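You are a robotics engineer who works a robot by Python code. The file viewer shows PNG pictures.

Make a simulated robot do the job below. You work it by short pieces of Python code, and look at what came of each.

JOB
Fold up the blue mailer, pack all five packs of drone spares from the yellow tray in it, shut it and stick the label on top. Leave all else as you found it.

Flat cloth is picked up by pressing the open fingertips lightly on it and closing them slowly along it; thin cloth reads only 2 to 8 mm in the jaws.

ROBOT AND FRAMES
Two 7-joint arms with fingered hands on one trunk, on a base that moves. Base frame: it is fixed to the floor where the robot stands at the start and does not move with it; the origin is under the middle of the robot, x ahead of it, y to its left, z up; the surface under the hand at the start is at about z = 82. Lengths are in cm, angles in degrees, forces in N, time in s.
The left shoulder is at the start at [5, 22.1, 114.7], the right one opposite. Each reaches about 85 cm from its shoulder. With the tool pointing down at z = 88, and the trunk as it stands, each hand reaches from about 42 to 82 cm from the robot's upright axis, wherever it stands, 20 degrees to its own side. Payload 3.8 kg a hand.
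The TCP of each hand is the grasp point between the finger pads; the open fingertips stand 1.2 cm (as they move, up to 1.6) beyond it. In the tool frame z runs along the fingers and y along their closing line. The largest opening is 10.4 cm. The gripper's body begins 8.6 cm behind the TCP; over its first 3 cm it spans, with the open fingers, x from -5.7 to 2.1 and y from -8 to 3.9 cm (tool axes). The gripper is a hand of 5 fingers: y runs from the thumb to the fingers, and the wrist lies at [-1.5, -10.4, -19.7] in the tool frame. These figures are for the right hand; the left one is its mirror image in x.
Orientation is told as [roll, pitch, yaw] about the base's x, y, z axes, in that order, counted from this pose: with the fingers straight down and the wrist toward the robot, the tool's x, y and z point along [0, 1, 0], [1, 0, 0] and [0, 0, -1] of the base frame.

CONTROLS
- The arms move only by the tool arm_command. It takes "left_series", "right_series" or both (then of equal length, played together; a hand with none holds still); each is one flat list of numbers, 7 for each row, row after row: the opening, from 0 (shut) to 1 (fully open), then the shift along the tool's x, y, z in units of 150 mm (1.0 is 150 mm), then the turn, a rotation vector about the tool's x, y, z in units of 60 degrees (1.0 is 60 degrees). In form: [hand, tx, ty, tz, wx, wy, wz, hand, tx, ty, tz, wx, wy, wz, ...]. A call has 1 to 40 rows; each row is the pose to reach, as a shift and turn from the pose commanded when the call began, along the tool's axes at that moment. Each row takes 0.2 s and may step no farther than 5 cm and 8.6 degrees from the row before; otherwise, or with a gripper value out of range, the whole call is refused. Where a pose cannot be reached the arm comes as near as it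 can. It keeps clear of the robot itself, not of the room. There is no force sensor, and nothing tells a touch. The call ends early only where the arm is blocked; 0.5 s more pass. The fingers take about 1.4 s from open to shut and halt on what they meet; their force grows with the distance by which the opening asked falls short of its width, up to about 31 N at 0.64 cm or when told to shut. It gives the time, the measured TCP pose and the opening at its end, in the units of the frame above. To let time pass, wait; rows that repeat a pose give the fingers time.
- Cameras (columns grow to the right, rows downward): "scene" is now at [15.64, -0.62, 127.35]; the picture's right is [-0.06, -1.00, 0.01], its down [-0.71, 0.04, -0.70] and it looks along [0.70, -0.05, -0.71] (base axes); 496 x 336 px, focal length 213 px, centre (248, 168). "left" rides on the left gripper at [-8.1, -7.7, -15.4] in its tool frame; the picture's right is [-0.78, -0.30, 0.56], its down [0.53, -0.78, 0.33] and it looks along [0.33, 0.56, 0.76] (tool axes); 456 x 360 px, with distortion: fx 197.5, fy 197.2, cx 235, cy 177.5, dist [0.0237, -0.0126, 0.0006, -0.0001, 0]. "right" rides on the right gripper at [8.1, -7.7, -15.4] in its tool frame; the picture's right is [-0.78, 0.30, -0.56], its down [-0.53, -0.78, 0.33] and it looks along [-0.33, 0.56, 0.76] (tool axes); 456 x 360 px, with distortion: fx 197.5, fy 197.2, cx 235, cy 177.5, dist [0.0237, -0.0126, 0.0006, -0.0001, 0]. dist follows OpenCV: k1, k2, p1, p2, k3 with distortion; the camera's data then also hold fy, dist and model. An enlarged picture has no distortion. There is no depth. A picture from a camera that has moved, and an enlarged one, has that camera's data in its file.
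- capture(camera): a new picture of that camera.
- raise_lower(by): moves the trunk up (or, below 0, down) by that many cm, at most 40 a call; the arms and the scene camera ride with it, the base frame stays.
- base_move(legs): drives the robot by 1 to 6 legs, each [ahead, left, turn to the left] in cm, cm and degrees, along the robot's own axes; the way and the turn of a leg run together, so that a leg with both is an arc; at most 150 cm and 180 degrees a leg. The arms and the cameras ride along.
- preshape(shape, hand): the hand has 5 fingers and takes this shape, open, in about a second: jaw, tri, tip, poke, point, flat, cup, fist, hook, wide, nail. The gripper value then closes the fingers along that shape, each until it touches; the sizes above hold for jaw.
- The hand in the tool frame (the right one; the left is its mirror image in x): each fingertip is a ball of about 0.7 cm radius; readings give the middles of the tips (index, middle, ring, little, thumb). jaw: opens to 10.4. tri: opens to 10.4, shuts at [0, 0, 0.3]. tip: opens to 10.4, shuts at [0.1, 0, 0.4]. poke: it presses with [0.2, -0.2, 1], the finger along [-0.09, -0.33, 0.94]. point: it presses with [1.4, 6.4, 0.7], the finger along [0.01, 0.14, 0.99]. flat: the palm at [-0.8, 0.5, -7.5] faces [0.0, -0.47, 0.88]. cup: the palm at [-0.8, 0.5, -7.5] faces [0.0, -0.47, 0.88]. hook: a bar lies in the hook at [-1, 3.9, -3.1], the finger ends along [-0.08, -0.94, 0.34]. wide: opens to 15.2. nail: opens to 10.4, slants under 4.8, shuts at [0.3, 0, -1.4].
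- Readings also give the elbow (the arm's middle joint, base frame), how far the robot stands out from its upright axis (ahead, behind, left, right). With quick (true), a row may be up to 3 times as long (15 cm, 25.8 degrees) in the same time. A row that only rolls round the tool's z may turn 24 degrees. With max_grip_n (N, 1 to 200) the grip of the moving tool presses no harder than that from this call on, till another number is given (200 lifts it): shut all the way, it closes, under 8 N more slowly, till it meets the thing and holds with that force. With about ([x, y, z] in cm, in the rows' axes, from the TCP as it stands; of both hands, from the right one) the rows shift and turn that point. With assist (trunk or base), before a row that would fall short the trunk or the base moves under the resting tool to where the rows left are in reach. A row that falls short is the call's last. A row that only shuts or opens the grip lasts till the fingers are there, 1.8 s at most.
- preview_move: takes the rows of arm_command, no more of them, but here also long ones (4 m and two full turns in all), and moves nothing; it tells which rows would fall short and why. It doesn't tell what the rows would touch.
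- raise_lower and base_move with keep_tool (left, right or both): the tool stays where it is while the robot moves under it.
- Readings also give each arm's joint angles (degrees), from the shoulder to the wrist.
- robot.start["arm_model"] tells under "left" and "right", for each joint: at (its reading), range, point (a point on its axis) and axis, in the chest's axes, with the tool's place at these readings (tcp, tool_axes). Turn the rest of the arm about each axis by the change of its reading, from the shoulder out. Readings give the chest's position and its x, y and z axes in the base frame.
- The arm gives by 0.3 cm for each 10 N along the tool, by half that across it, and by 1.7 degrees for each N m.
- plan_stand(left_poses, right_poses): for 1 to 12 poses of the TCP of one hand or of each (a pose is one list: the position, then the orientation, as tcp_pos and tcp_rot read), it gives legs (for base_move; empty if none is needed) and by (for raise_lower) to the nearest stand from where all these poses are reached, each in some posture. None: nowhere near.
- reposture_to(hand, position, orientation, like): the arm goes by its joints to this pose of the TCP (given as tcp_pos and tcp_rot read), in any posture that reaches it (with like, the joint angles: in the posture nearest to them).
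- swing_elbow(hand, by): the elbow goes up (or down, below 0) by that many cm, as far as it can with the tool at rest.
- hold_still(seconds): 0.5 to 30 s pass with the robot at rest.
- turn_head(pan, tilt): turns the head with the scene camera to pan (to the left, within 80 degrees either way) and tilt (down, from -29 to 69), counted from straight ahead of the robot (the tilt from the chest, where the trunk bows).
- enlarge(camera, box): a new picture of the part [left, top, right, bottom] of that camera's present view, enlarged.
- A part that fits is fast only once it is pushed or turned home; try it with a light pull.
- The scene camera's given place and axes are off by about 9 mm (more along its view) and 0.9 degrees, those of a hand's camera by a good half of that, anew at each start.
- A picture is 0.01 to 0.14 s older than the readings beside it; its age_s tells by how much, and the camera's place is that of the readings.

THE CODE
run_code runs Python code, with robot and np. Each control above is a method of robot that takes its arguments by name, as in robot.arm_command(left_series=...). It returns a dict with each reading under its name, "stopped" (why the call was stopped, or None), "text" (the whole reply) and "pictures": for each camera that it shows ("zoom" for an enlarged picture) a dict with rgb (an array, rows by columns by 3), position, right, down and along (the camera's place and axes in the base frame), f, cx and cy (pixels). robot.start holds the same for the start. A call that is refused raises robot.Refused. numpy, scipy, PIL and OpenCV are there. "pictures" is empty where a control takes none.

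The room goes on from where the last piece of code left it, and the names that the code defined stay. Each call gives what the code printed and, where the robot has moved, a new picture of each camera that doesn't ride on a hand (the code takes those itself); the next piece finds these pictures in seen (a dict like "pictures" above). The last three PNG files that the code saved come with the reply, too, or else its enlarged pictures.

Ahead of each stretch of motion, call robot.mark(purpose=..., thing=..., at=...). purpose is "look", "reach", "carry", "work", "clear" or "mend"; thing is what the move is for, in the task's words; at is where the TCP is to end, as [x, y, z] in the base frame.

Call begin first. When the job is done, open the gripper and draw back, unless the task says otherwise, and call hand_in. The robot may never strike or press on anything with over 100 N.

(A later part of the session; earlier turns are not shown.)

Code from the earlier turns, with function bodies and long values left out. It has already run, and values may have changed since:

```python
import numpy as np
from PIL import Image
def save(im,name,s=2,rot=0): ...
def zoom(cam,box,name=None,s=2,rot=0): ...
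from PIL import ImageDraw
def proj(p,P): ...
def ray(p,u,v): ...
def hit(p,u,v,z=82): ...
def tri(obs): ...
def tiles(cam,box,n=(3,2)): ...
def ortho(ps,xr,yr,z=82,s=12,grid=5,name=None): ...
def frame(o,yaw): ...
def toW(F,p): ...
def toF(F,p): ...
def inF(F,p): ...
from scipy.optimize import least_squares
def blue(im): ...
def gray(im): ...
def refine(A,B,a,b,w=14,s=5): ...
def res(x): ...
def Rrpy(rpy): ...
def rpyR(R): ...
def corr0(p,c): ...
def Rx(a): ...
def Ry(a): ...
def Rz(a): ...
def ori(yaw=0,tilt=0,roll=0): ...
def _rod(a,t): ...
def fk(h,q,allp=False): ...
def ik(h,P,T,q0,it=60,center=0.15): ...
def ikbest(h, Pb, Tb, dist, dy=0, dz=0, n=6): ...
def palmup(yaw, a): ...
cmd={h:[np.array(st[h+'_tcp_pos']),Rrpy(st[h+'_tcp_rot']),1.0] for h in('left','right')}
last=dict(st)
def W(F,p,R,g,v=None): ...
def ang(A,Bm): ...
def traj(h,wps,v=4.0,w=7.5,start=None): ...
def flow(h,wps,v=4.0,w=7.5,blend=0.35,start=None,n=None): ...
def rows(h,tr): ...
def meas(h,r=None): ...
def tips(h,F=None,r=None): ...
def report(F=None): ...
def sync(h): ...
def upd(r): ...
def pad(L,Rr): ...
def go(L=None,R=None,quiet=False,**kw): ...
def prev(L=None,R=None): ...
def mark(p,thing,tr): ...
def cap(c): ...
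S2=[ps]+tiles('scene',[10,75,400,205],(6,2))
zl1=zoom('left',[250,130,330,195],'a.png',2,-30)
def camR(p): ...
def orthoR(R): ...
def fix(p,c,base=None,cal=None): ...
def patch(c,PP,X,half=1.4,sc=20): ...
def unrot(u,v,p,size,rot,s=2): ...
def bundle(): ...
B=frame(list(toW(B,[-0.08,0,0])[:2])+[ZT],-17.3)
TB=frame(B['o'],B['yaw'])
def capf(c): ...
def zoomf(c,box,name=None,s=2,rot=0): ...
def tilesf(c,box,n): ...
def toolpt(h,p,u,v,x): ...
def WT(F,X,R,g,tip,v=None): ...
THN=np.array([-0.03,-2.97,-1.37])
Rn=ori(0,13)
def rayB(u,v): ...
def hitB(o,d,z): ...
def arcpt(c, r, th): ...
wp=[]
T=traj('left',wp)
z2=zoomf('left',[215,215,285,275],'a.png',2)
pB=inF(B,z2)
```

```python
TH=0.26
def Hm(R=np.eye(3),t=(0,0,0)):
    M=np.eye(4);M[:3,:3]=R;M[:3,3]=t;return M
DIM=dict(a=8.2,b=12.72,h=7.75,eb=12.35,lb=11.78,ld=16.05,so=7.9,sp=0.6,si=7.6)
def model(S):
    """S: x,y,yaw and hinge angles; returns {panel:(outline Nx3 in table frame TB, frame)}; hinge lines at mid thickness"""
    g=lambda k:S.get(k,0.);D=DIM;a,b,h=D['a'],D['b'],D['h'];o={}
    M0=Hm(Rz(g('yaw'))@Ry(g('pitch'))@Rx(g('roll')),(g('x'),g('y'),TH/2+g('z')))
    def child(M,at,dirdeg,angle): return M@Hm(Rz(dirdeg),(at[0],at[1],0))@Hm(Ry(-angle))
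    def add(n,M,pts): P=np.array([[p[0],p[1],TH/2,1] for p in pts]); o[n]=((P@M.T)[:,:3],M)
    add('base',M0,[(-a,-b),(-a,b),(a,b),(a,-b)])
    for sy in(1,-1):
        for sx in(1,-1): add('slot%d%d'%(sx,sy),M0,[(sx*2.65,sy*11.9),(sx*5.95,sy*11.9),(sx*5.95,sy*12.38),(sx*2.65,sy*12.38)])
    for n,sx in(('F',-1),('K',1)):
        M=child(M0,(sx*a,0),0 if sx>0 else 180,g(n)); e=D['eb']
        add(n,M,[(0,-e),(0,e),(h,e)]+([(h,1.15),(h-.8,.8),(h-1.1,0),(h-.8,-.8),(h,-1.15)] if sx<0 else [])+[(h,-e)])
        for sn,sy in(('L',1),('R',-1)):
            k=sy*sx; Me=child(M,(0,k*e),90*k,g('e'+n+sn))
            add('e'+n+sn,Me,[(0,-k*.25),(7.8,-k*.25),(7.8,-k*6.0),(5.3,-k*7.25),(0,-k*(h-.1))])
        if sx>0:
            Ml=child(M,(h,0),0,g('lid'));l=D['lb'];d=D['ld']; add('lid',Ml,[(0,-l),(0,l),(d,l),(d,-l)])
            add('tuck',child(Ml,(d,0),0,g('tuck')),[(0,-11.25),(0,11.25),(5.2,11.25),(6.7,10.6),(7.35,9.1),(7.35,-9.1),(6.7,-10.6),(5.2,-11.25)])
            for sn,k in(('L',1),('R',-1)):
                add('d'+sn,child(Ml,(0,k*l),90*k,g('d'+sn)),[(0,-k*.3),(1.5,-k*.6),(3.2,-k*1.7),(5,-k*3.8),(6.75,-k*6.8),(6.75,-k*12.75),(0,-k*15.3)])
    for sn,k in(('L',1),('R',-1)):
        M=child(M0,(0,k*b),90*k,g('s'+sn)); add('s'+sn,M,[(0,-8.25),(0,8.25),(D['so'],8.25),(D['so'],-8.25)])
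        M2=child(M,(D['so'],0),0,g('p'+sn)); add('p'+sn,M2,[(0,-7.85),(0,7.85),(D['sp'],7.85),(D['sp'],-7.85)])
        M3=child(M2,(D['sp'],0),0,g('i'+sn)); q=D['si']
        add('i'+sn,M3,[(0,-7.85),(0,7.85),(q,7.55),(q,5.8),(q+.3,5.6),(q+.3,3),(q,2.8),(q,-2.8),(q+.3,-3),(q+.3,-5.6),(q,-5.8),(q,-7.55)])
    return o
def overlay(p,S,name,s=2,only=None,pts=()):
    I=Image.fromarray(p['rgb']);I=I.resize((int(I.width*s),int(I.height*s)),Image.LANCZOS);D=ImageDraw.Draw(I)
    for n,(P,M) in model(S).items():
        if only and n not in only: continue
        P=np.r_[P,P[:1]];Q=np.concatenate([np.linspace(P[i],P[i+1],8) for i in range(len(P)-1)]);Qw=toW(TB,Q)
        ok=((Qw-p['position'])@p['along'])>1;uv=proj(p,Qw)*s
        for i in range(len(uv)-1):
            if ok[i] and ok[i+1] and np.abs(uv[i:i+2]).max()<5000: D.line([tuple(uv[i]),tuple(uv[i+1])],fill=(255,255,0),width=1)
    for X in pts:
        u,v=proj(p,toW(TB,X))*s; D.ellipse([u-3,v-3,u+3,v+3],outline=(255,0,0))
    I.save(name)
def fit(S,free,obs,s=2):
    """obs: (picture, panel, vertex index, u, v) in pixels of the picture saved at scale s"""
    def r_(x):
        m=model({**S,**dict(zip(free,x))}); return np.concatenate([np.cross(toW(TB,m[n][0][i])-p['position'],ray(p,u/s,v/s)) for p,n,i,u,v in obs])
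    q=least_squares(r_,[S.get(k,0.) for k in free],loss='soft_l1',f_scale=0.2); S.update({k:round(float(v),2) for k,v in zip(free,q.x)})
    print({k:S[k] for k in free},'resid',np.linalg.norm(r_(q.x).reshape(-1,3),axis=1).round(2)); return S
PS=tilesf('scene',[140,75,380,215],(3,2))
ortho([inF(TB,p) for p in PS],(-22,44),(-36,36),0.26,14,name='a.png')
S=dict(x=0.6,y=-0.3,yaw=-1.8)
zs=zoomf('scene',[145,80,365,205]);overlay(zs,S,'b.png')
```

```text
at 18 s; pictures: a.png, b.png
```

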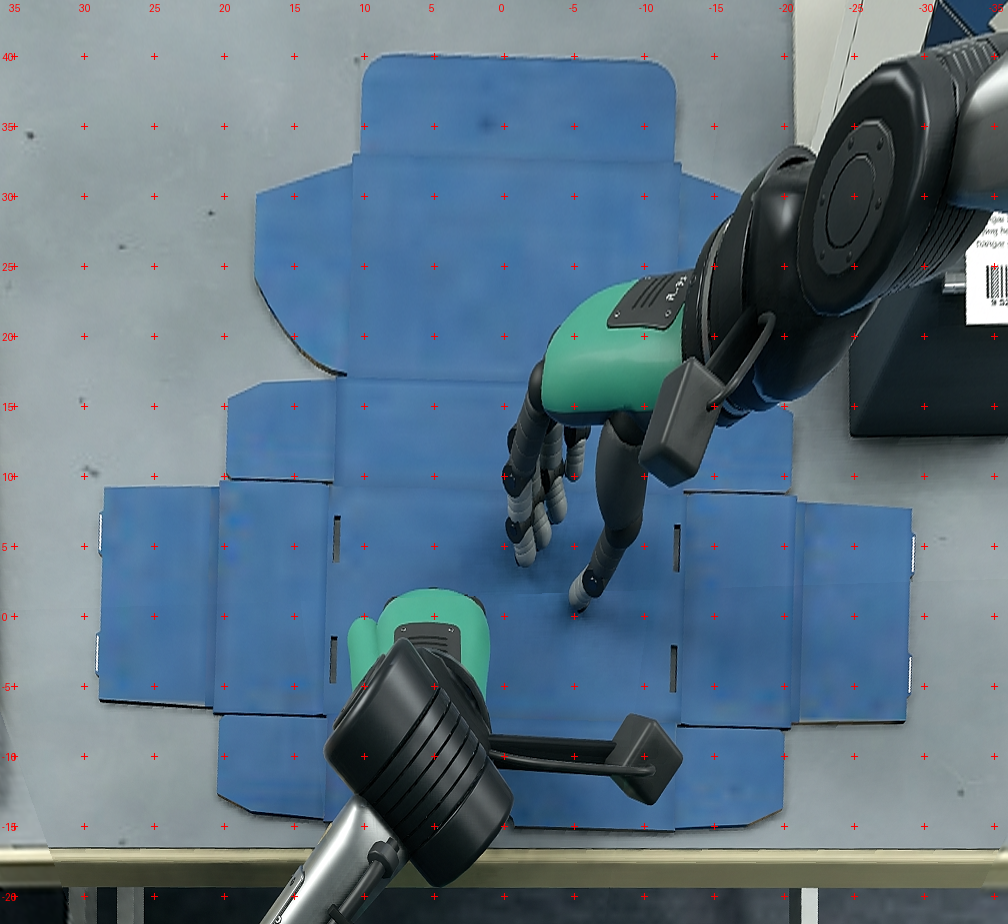

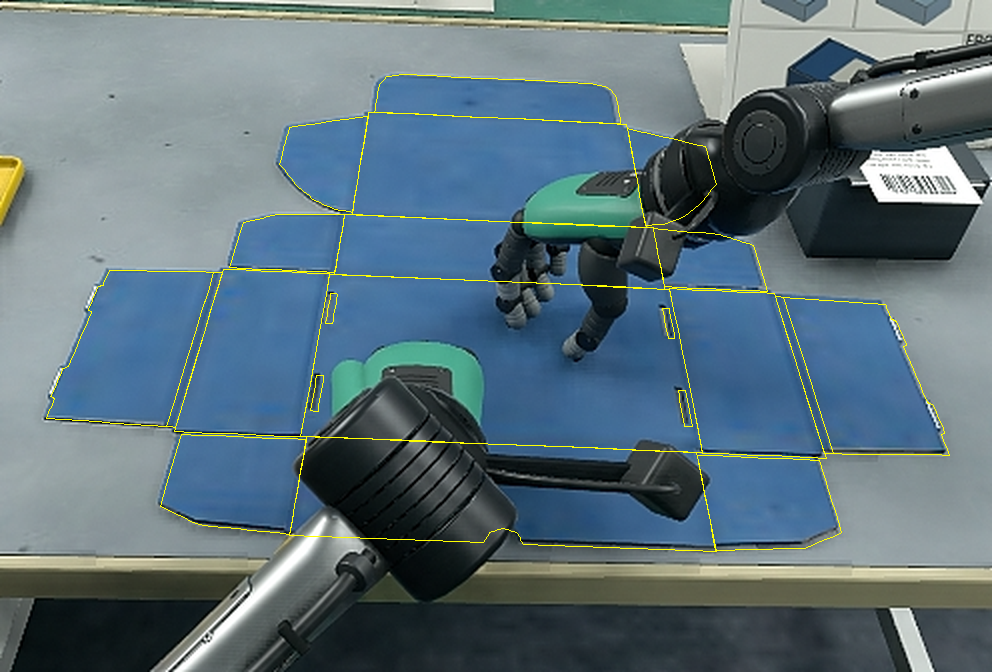

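```python
S.update(x=0.95,y=-0.1,yaw=-1.65)
I=Image.fromarray(zl1['rgb']).resize((912,720),Image.LANCZOS).rotate(-30,Image.BICUBIC,expand=True).crop((130,200,290,400)).resize((800,1000),Image.LANCZOS);I.save('a.png')
za=zoomf('left',[258,78,298,116],'b.png',2)
p=cap('scene');u,v=proj(p,tips('right')[4]);zb=zoomf('scene',[u-12,v-10,u+12,v+7],'c.png',2)
```

```text
at 18 s; pictures: a.png, b.png, c.png
```

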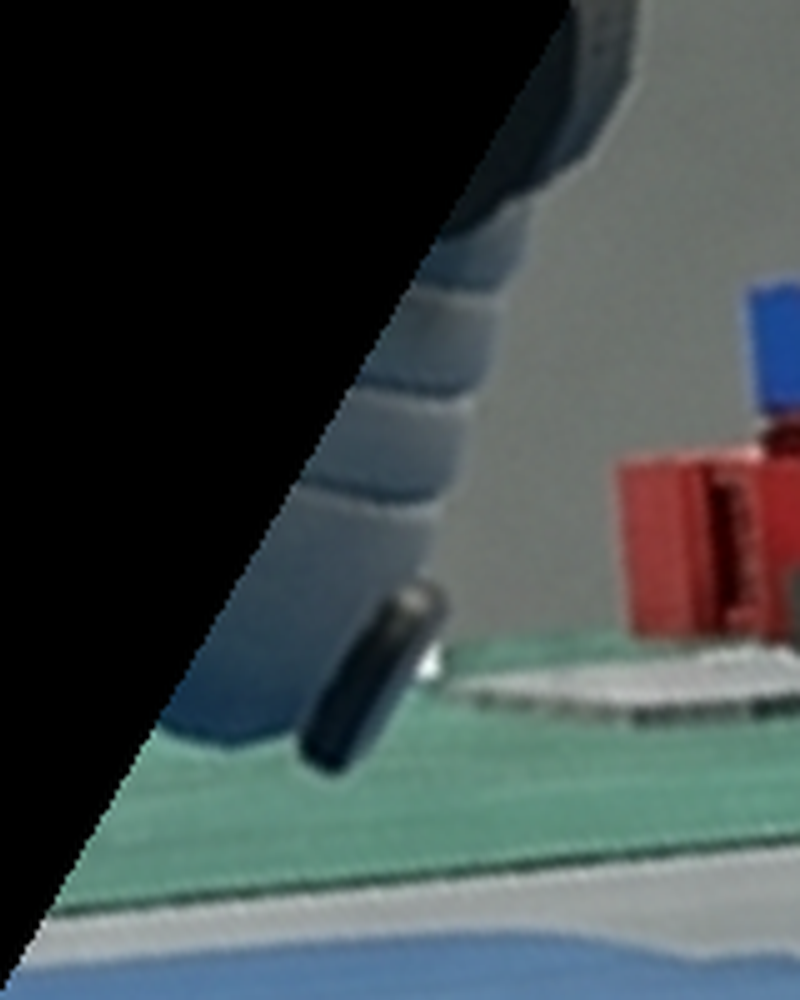

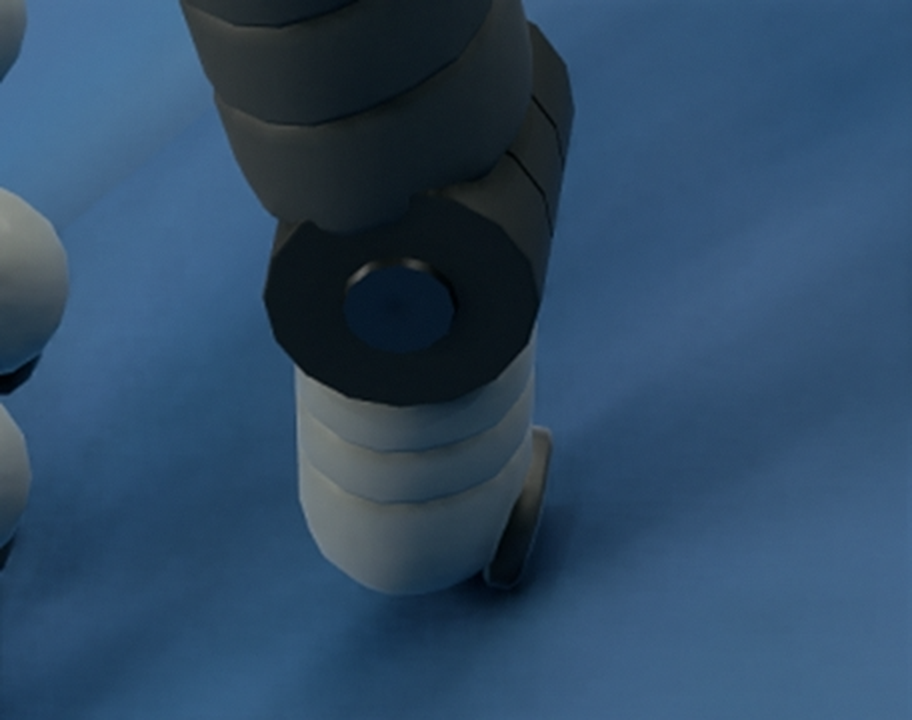

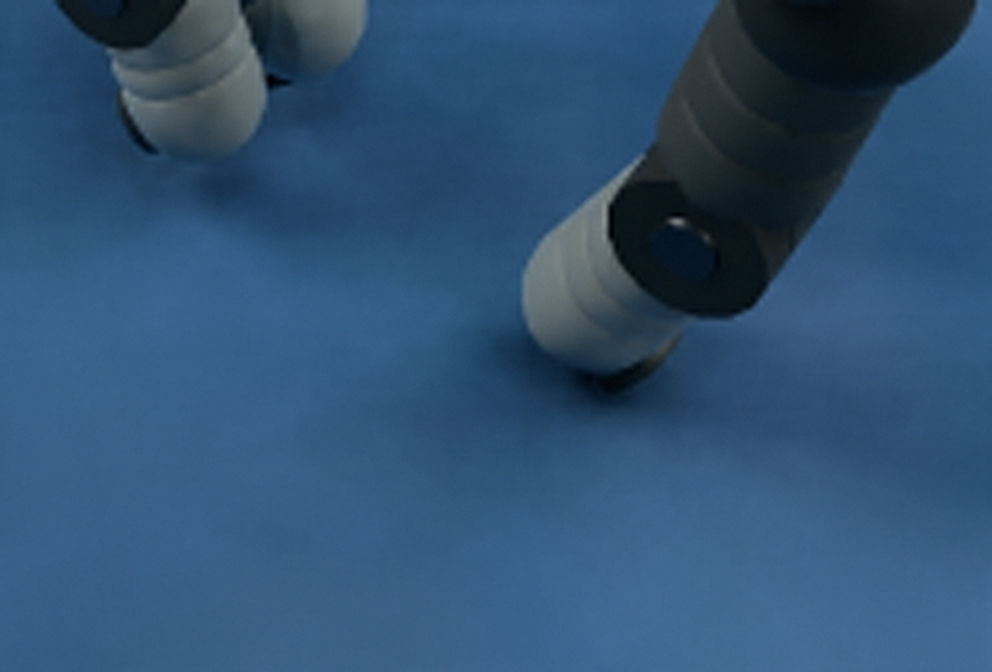

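```python
TLl=flow('left',[W(TB,(-20,9,6),ori(-15,20),0.42),W(TB,(-34,13,3),ori(-35,30),0.42)],v=4)
TRr=traj('right',[W(TB,(2,-3,2.6),ori(50,3),0.45,1.5),W(TB,(1.8,-1,2.6),ori(48,0),0.8,0.8),W(TB,(1.8,0,2.2),ori(48,0),1.0,0.6),W(TB,(1.8,0,1.1),ori(48,0),1.0,0.4)])
prev(TLl,TRr)
mark('mend','blue mailer: base',TRr); go(TLl,TRr); print(tips('right',TB).round(2))
T=flow('right',[W(TB,(-2.2,0,1.1),ori(48.5,0),1.0)],v=1.5)
mark('work','blue mailer: slide it out over the table edge',T); go(R=T)
PS=tilesf('scene',[140,75,380,225],(3,2))
ortho([inF(TB,p) for p in PS],(-26,44),(-36,36),0.26,12,name='a.png');
```

```text
PREVIEW 9 rows: left hand would fall short: row 7, 8, 9 (row 7: joint 4 at its end (1 is at the shoulder); short by 2.5 cm and 3.0 degrees; the last pose is in reach with the trunk moved by 5.0 cm; with assist the robot looks for a place from which the rows are in reach)
left fingertips at the last pose, as now bent (base frame): [[31.5, 0.1, 87.8], [29.6, 4.3, 89.0], [30.4, 5.8, 89.5], [31.0, 6.8, 90.1], [28.4, 4.2, 84.9]]
right fingertips at the last pose, as now bent (base frame): [[62.4, -19.8, 82.8], [63.3, -21.3, 82.8], [64.2, -22.6, 83.2], [65.1, -23.9, 84.4], [58.8, -22.6, 82.9]]
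TEXT ['left hand out of reach, approached as far as the arm can: row 7 (row 7: joint 4 at its end (1 is at the shoulder); short by 2.5 cm and 3.0 degrees)', "left joints allow a turn about the tool's z of: [310.0, 0.0]", "right joints allow a turn about the tool's z of: [0.0, -10.0]"]
left tcp [-30.4   11.9    3.57] off [ 3.6  -1.1   0.57] 5.4deg w 4.44 q [17, 55, -54, 144, 4, -40, 38]
right tcp [1.67 0.01 1.94] off [-0.13  0.01  0.84] 0.2deg w 9.7 q [-56, 142, 32, 87, 122, -15, -5]
[[ 5.03  4.73  1.61]
 [ 6.52  3.6   1.48]
 [ 7.71  2.57  1.84]
 [ 8.66  1.36  3.85]
 [-2.32 -4.4   1.76]]
TEXT ["right joints allow a turn about the tool's z of: [0.0, -10.0]"]
left tcp [-30.4   11.88   3.55] off [ 3.6  -1.12  0.55] 5.4deg w 4.44 q [17, 55, -54, 144, 4, -40, 38]
right tcp [-2.06 -0.1   1.88] off [ 0.14 -0.1   0.78] 0.3deg w 9.81 q [-49, 145, 22, 98, 113, -7, 9]
at 22 s; pictures: scene, a.png
```

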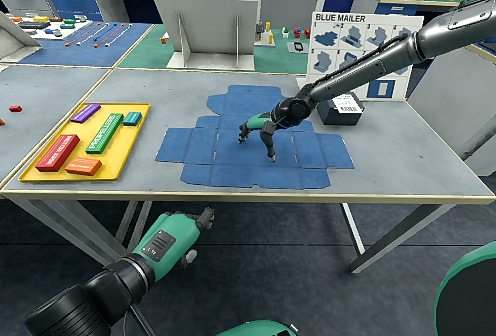

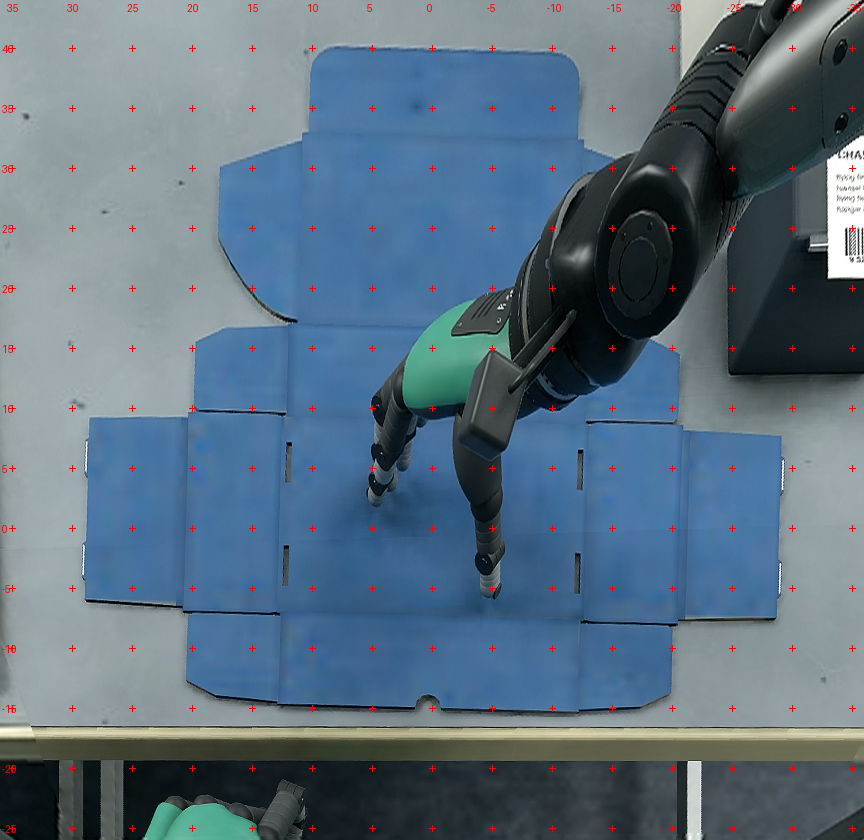

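```python
import re
def go(L=None,R=None,quiet=False,check=True,**kw):
    (L,R),n=pad(L,R)
    if check:
        k=int(np.ceil(n/40)); idx=list(range(n-1,-1,-k))[::-1]
        pv=robot.preview_move(**{h+'_series':rows(h,[t[i] for i in idx]) for h,t in(('left',L),('right',R)) if t})
        if 'every row is in reach' not in pv['text']: raise RuntimeError('NOT MOVED: '+pv['text'][:700])
    nch=int(np.ceil(n/40)); sz=int(np.ceil(n/nch))
    for i in range(0,n,sz):
        a={h+'_series':rows(h,t[i:i+sz]) for h,t in(('left',L),('right',R)) if t}
        r=upd(robot.arm_command(**a,**kw))
        extra=[l for l in r['text'].split('\n') if not any(l.startswith(k) for k in('t:','left_','right_','trunk','robot x','stands','chest','head','left joints allow','right joints allow'))]
        for h,t in(('left',L),('right',R)):
            if t: cmd[h]=list(t[min(i+sz,n)-1])
        if extra or r['stopped']:
            print('TEXT',extra,r['stopped']); report(TB)
            if r['stopped'] or any('reach' in l or 'short' in l for l in extra):
                for h,t in(('left',L),('right',R)):
                    if t: sync(h)
                raise RuntimeError('ended early')
    if not quiet: report(TB)
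    return True
sync('left'); cmd['right'][0]=cmd['right'][0]+[0,0,0.733]
T=traj('right',[W(TB,(-2.2,0,1.1),ori(48.5,0),1.0,0.4)]); T+=flow('right',[W(TB,(-6.2,0,1.1),ori(49,0),1.0)],v=1.5,start=T[-1])
mark('work','blue mailer: slide it out over the table edge',T); go(R=T)
PS=tilesf('scene',[140,75,380,225],(3,2))
ortho([inF(TB,p) for p in PS],(-26,44),(-36,36),0.26,12,name='a.png');
```

```text
left tcp [-30.4   11.92   3.52] off [-0.    0.04 -0.03] 0.0deg w 4.44 q [18, 55, -55, 144, 4, -40, 38]
right tcp [-6.11 -0.09  1.44] off [ 0.09 -0.09  0.34] 0.4deg w 9.82 q [-47, 139, 24, 107, 71, -11, 46]
at 24 s; pictures: scene, a.png
```

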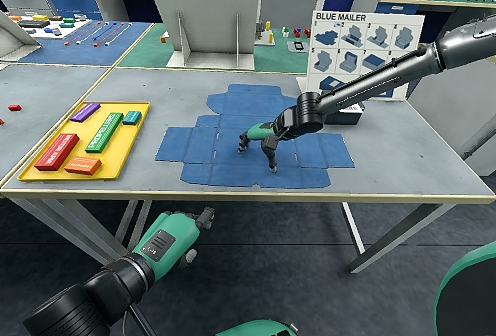

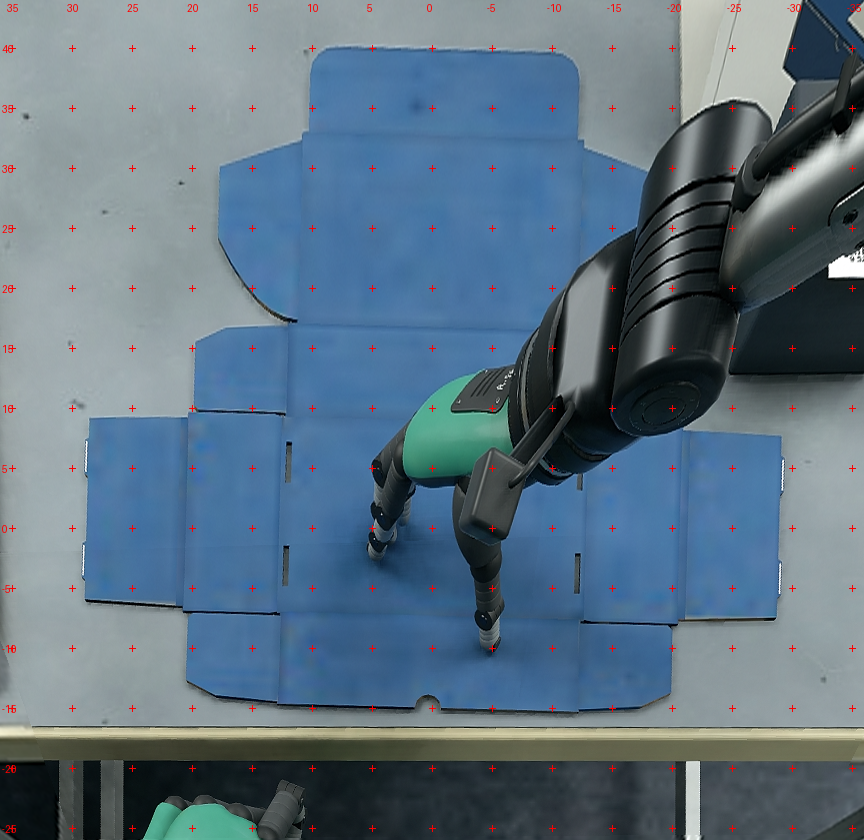

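```python
p=cap('left'); save(p['rgb'],'a.png'); m=model(S)
u,v=proj(p,toW(TB,(-15,-3,0.2)));print(u,v)
za=zoomf('left',[u-25,v-20,u+25,v+20],'b.png',2)
p=cap('scene');u,v=proj(p,toW(TB,(-14,-14,0.2)))
zb=zoomf('scene',[u-42,v-28,u+42,v+28],'c.png',2)
```

```text
267.85671735012863 131.65909531093135
at 24 s; pictures: a.png, b.png, c.png
```

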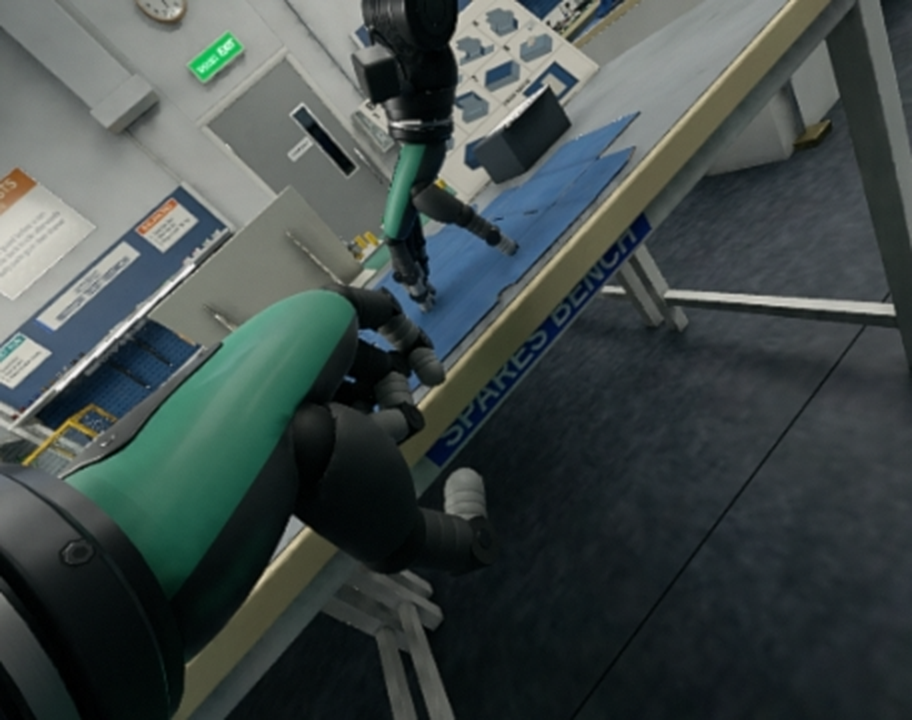

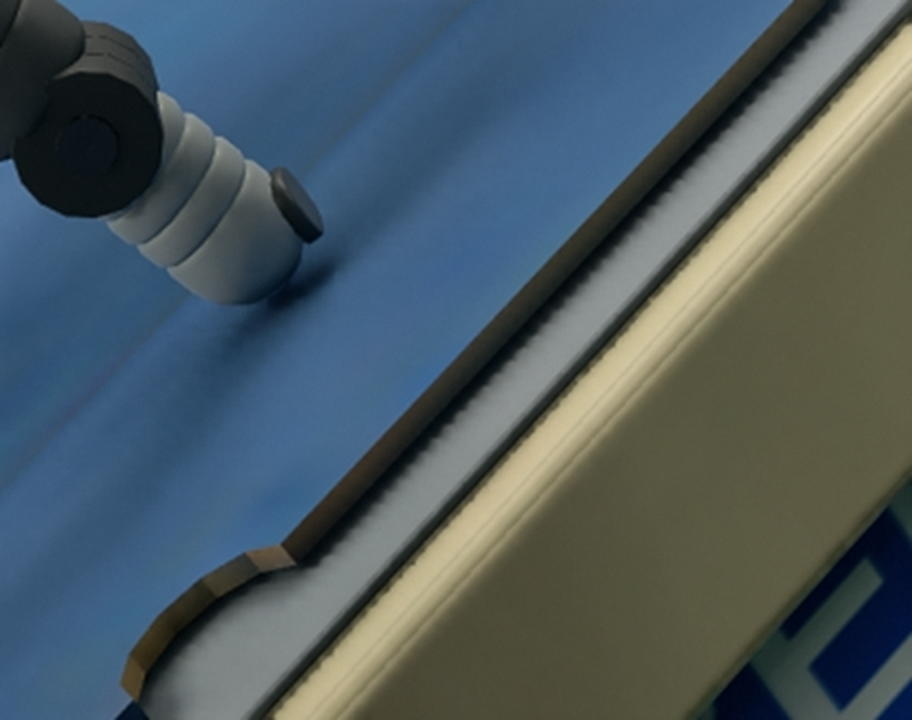

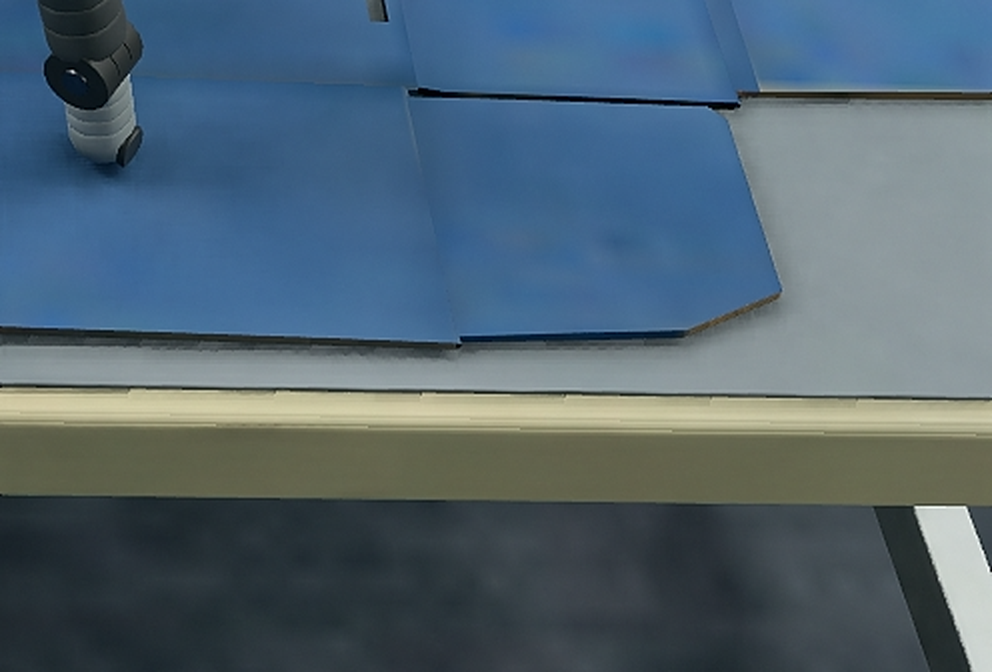

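```python
print(last['right_fingertips']);print(tips('right',TB).round(2))
p=cap('left');u,v=proj(p,tips('right')[1]);za=zoomf('left',[u-19,v-15,u+19,v+15],'a.png',2)
p=cap('right');u,v=proj(p,tips('right')[1]);zb=zoomf('right',[u-30,v-24,u+30,v+24],'b.png',2)
p=cap('scene');u,v=proj(p,tips('right')[1]);zc=zoomf('scene',[u-15,v-10,u+15,v+10],'c.png',2)
```

```text
[[0.68, 5.76, 0.34], [-1.14, 5.98, 0.36], [-2.76, 5.96, 0.12], [-4.28, 5.7, -1.89], [0.03, -6.05, 0.06]]
[[ -2.82   4.69   1.13]
 [ -1.3    3.65   1.11]
 [ -0.1    2.57   1.36]
 [  0.86   1.36   3.37]
 [-10.12  -4.61   1.35]]
at 24 s; pictures: a.png, b.png, c.png
```

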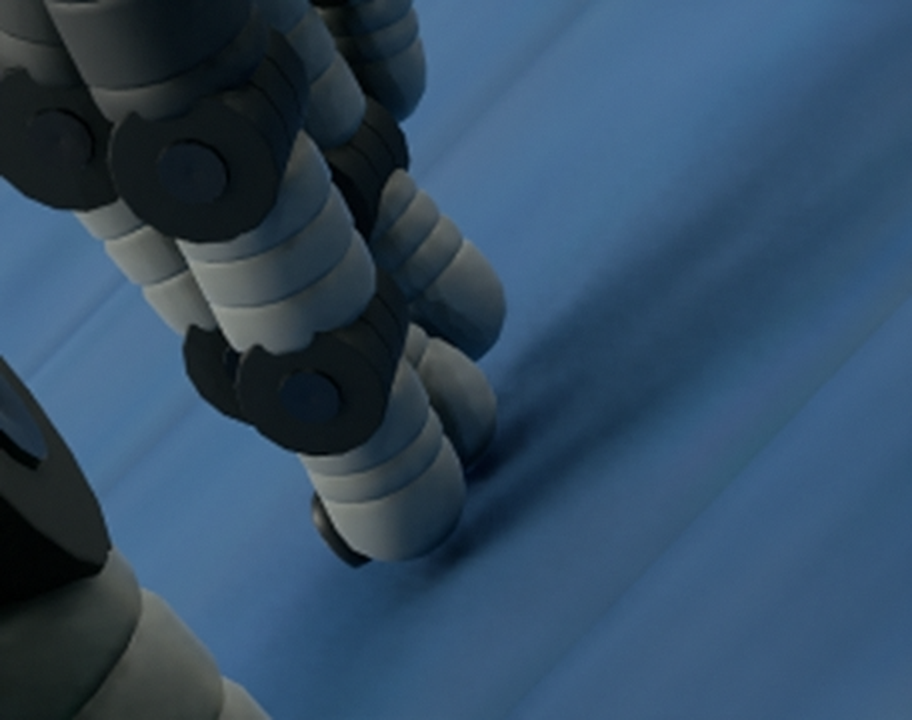

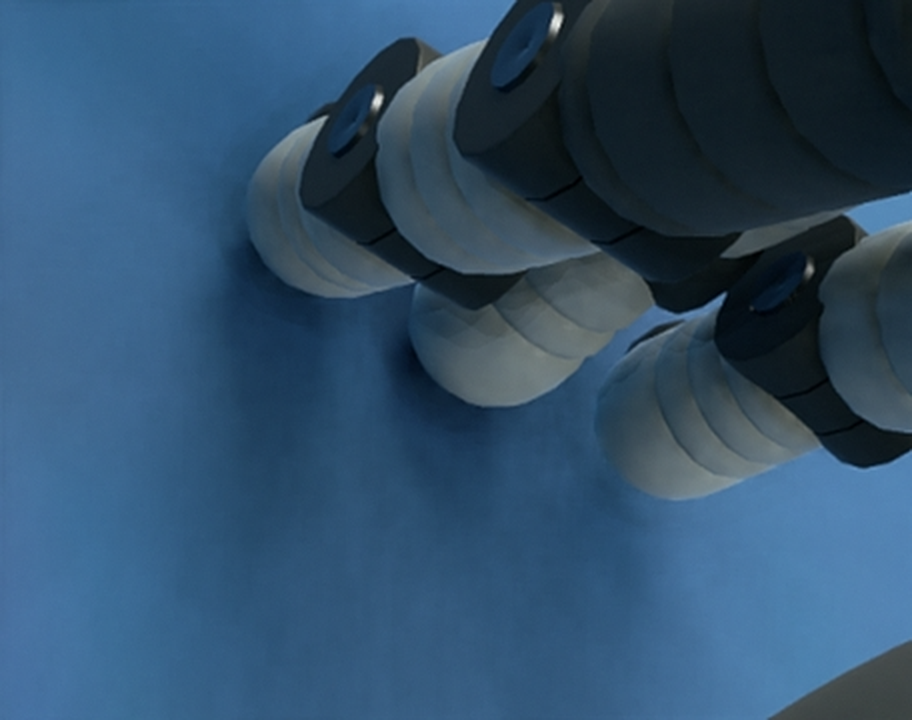

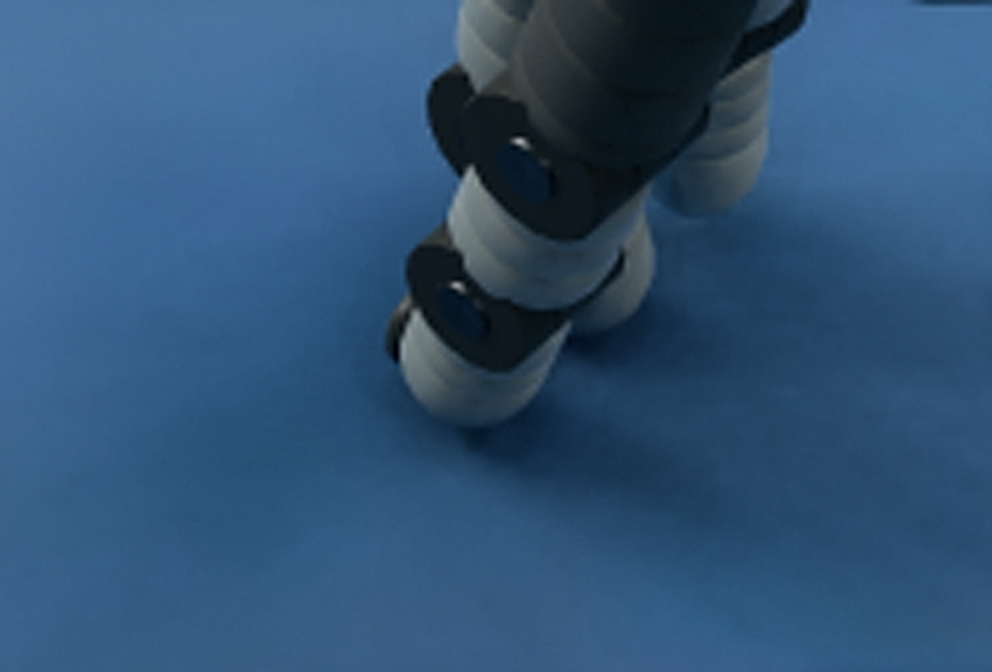

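```python
p=cap('left');u,v=proj(p,tips('right')[1]);bx1=[u-19,v-15,u+19,v+15]
u,v=proj(p,tips('right')[4]);bx2=[u-19,v-15,u+19,v+15]
a0=zoomf('left',bx1);b0=zoomf('left',bx2)
T=traj('right',[W(TB,(-6.2,0,0.8),ori(49,0),1.0,0.3)])
mark('work','blue mailer: press the pads on the base',T); go(R=T)
a1=zoomf('left',bx1);b1=zoomf('left',bx2)
save(np.vstack([np.hstack([a0['rgb'],a1['rgb']]),np.hstack([b0['rgb'],b1['rgb']])]),'a.png',1.3)
print(tips('right',TB).round(2),a0['f']/np.linalg.norm(tips('right')[1]-p['position']))
```

```text
left tcp [-30.45  11.89   3.52] off [-0.05  0.   -0.03] 0.0deg w 4.44 q [18, 55, -55, 144, 4, -40, 38]
right tcp [-5.97 -0.12  1.24] off [ 0.23 -0.12  0.44] 0.6deg w 9.76 q [-49, 138, 26, 107, 71, -12, 46]
[[-2.69  4.66  0.96]
 [-1.19  3.66  1.02]
 [ 0.03  2.55  1.19]
 [ 0.99  1.34  3.2 ]
 [-9.98 -4.65  1.12]] 49.39288536036701
at 24 s; pictures: scene, a.png
```

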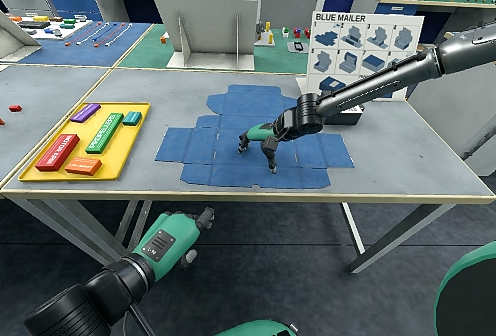

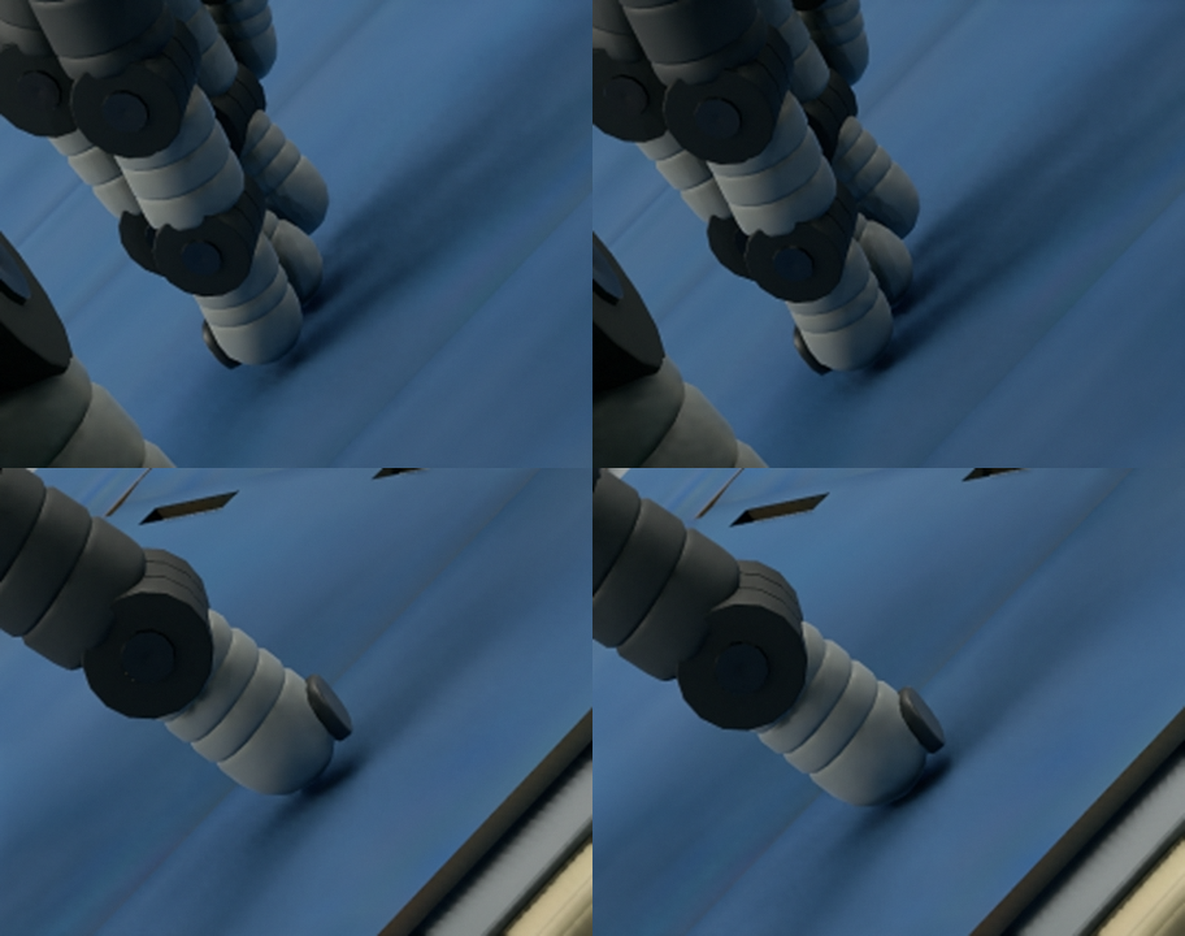

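```python
T=flow('right',[W(TB,(-9.2,0,0.8),ori(49,0),1.0)],v=1.0)
mark('work','blue mailer: slide it out over the table edge',T); go(R=T)
PS=tilesf('scene',[140,75,380,225],(3,2))
ortho([inF(TB,p) for p in PS],(-26,44),(-36,36),0.26,12,name='a.png');
```

```text
left tcp [-30.42  11.89   3.54] off [-0.03  0.01 -0.01] 0.0deg w 4.44 q [18, 55, -55, 144, 4, -40, 38]
right tcp [-9.06  0.04  1.24] off [0.14 0.04 0.44] 1.0deg w 9.8 q [-50, 131, 30, 114, 59, -19, 53]
at 26 s; pictures: scene, a.png
```

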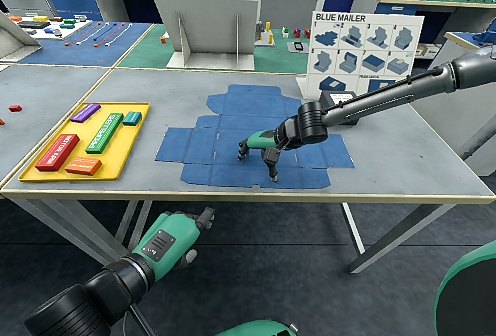

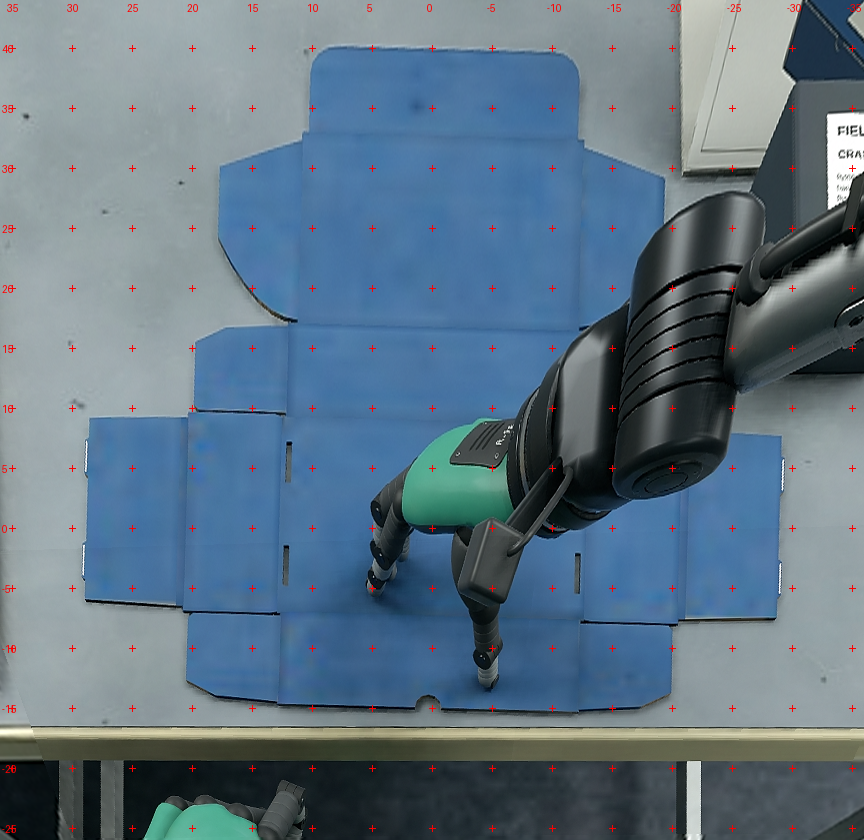

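```python
robot.mark(purpose='reach',thing='blue mailer: rear edges of the side panels',at=[float(x) for x in toW(TB,(3,-22,8))])
r=upd(robot.raise_lower(by=10)); print(r['stopped'],r['chest position'],r['chest axes'],r['robot x, y, heading'])
print(toF(TB,[r['robot x, y, heading'][0],r['robot x, y, heading'][1],0]))
r=upd(robot.base_move(legs=[[-0.3,-2.4,-17.4]])); print(r['stopped'],r['robot x, y, heading'],toF(TB,[r['robot x, y, heading'][0],r['robot x, y, heading'][1],0]))
r=upd(robot.turn_head(pan=0,tilt=44))
sync('left');sync('right');report(TB)
def chest(): return np.array(last['chest position']),orthoR(np.array(last['chest axes']).T)
def ikw(h,P,R,q0,**k):
    c,Cm=chest(); return ik(h,Cm.T@(P-c),Cm.T@R,q0,**k)
def fkw(h,q):
    c,Cm=chest(); P,R,pts,_=fk(h,q,True); return c+Cm@P,Cm@R,c+pts@Cm.T
tg=W(TB,(-3,-22,13),ori(0,0),1.0)
for q0 in([40,40,-40,100,40,-60,0],[50,60,-60,100,60,-50,0],[40,70,-30,100,60,-40,0]):
    q,e,m,_=ikw('right',tg[0],tg[1],q0); q1=np.array(last['right_joint angles'])
    print(q.round(0),e,m,[toF(TB,fkw('right',q1+(q-q1)*t)[0]).round(0).tolist() for t in(.2,.4,.6,.8)])
zlab=zoomf('scene',[290,70,370,135],'a.png')
```

```text
None [-1.52, 0.03, 125.45] [[0.9989, 0.0, -0.0477], [0.0, 1.0, -0.0001], [0.0477, 0.0001, 0.9989]] [0.26, 0.02, 0.1]
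[-62.42598191   2.47028362 -82.07      ]
None [-0.65, -2.38, -17.3] [-62.58111454  -0.09175343 -82.07      ]
left tcp [-29.02  -0.53  13.51] off [0. 0. 0.] 0.0deg w 4.44 q [8, 48, -46, 139, 14, -39, 25]
right tcp [-12.38 -18.3   10.91] off [0. 0. 0.] 0.0deg w 9.83 q [-56, 139, 27, 107, 66, -13, 51]
[ 52.  43. -51.  90.  39. -68.  38.] 1.783209896690848e-14 47.00380480141794 [[-9.0, -41.0, 18.0], [-13.0, -53.0, 18.0], [-14.0, -52.0, 12.0], [-9.0, -39.0, 8.0]]
[ 60.  46. -62.  90.  44. -64.  43.] 1.806939926334464e-14 50.821060974933715 [[-9.0, -41.0, 18.0], [-13.0, -53.0, 18.0], [-14.0, -51.0, 11.0], [-9.0, -38.0, 8.0]]
[ 55.  44. -55.  90.  41. -66.  40.] 4.685259811669859e-14 48.57109572574676 [[-9.0, -41.0, 18.0], [-13.0, -53.0, 18.0], [-14.0, -52.0, 11.0], [-9.0, -39.0, 8.0]]
at 30 s; pictures: scene, a.png
```

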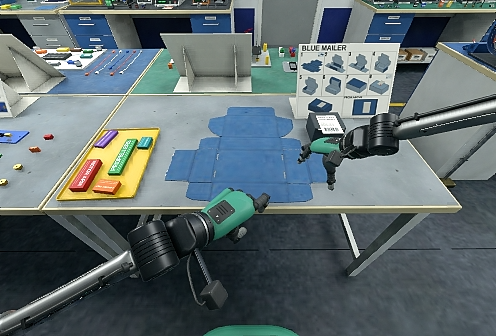

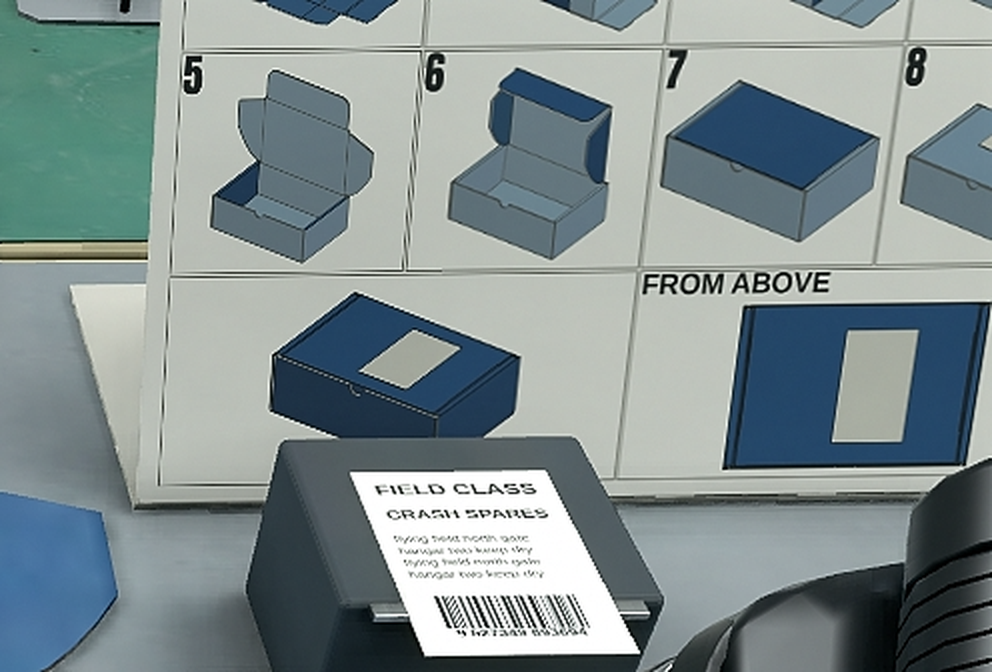

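```python
p=cap('right');save(p['rgb'],'a.png')
p=cap('left');u,v=proj(p,toW(TB,(15,-31,8)));print(u,v)
zl=zoomf('left',[u-32,v-25,u+32,v+25],'b.png')
ortho([inF(TB,fix(p,'scene',S2[0])) for p in S2],(0,30),(-45,-15),8.5,30,name='c.png');
```

```text
218.22745565380612 135.60888003865625
at 30 s; pictures: a.png, b.png, c.png
```

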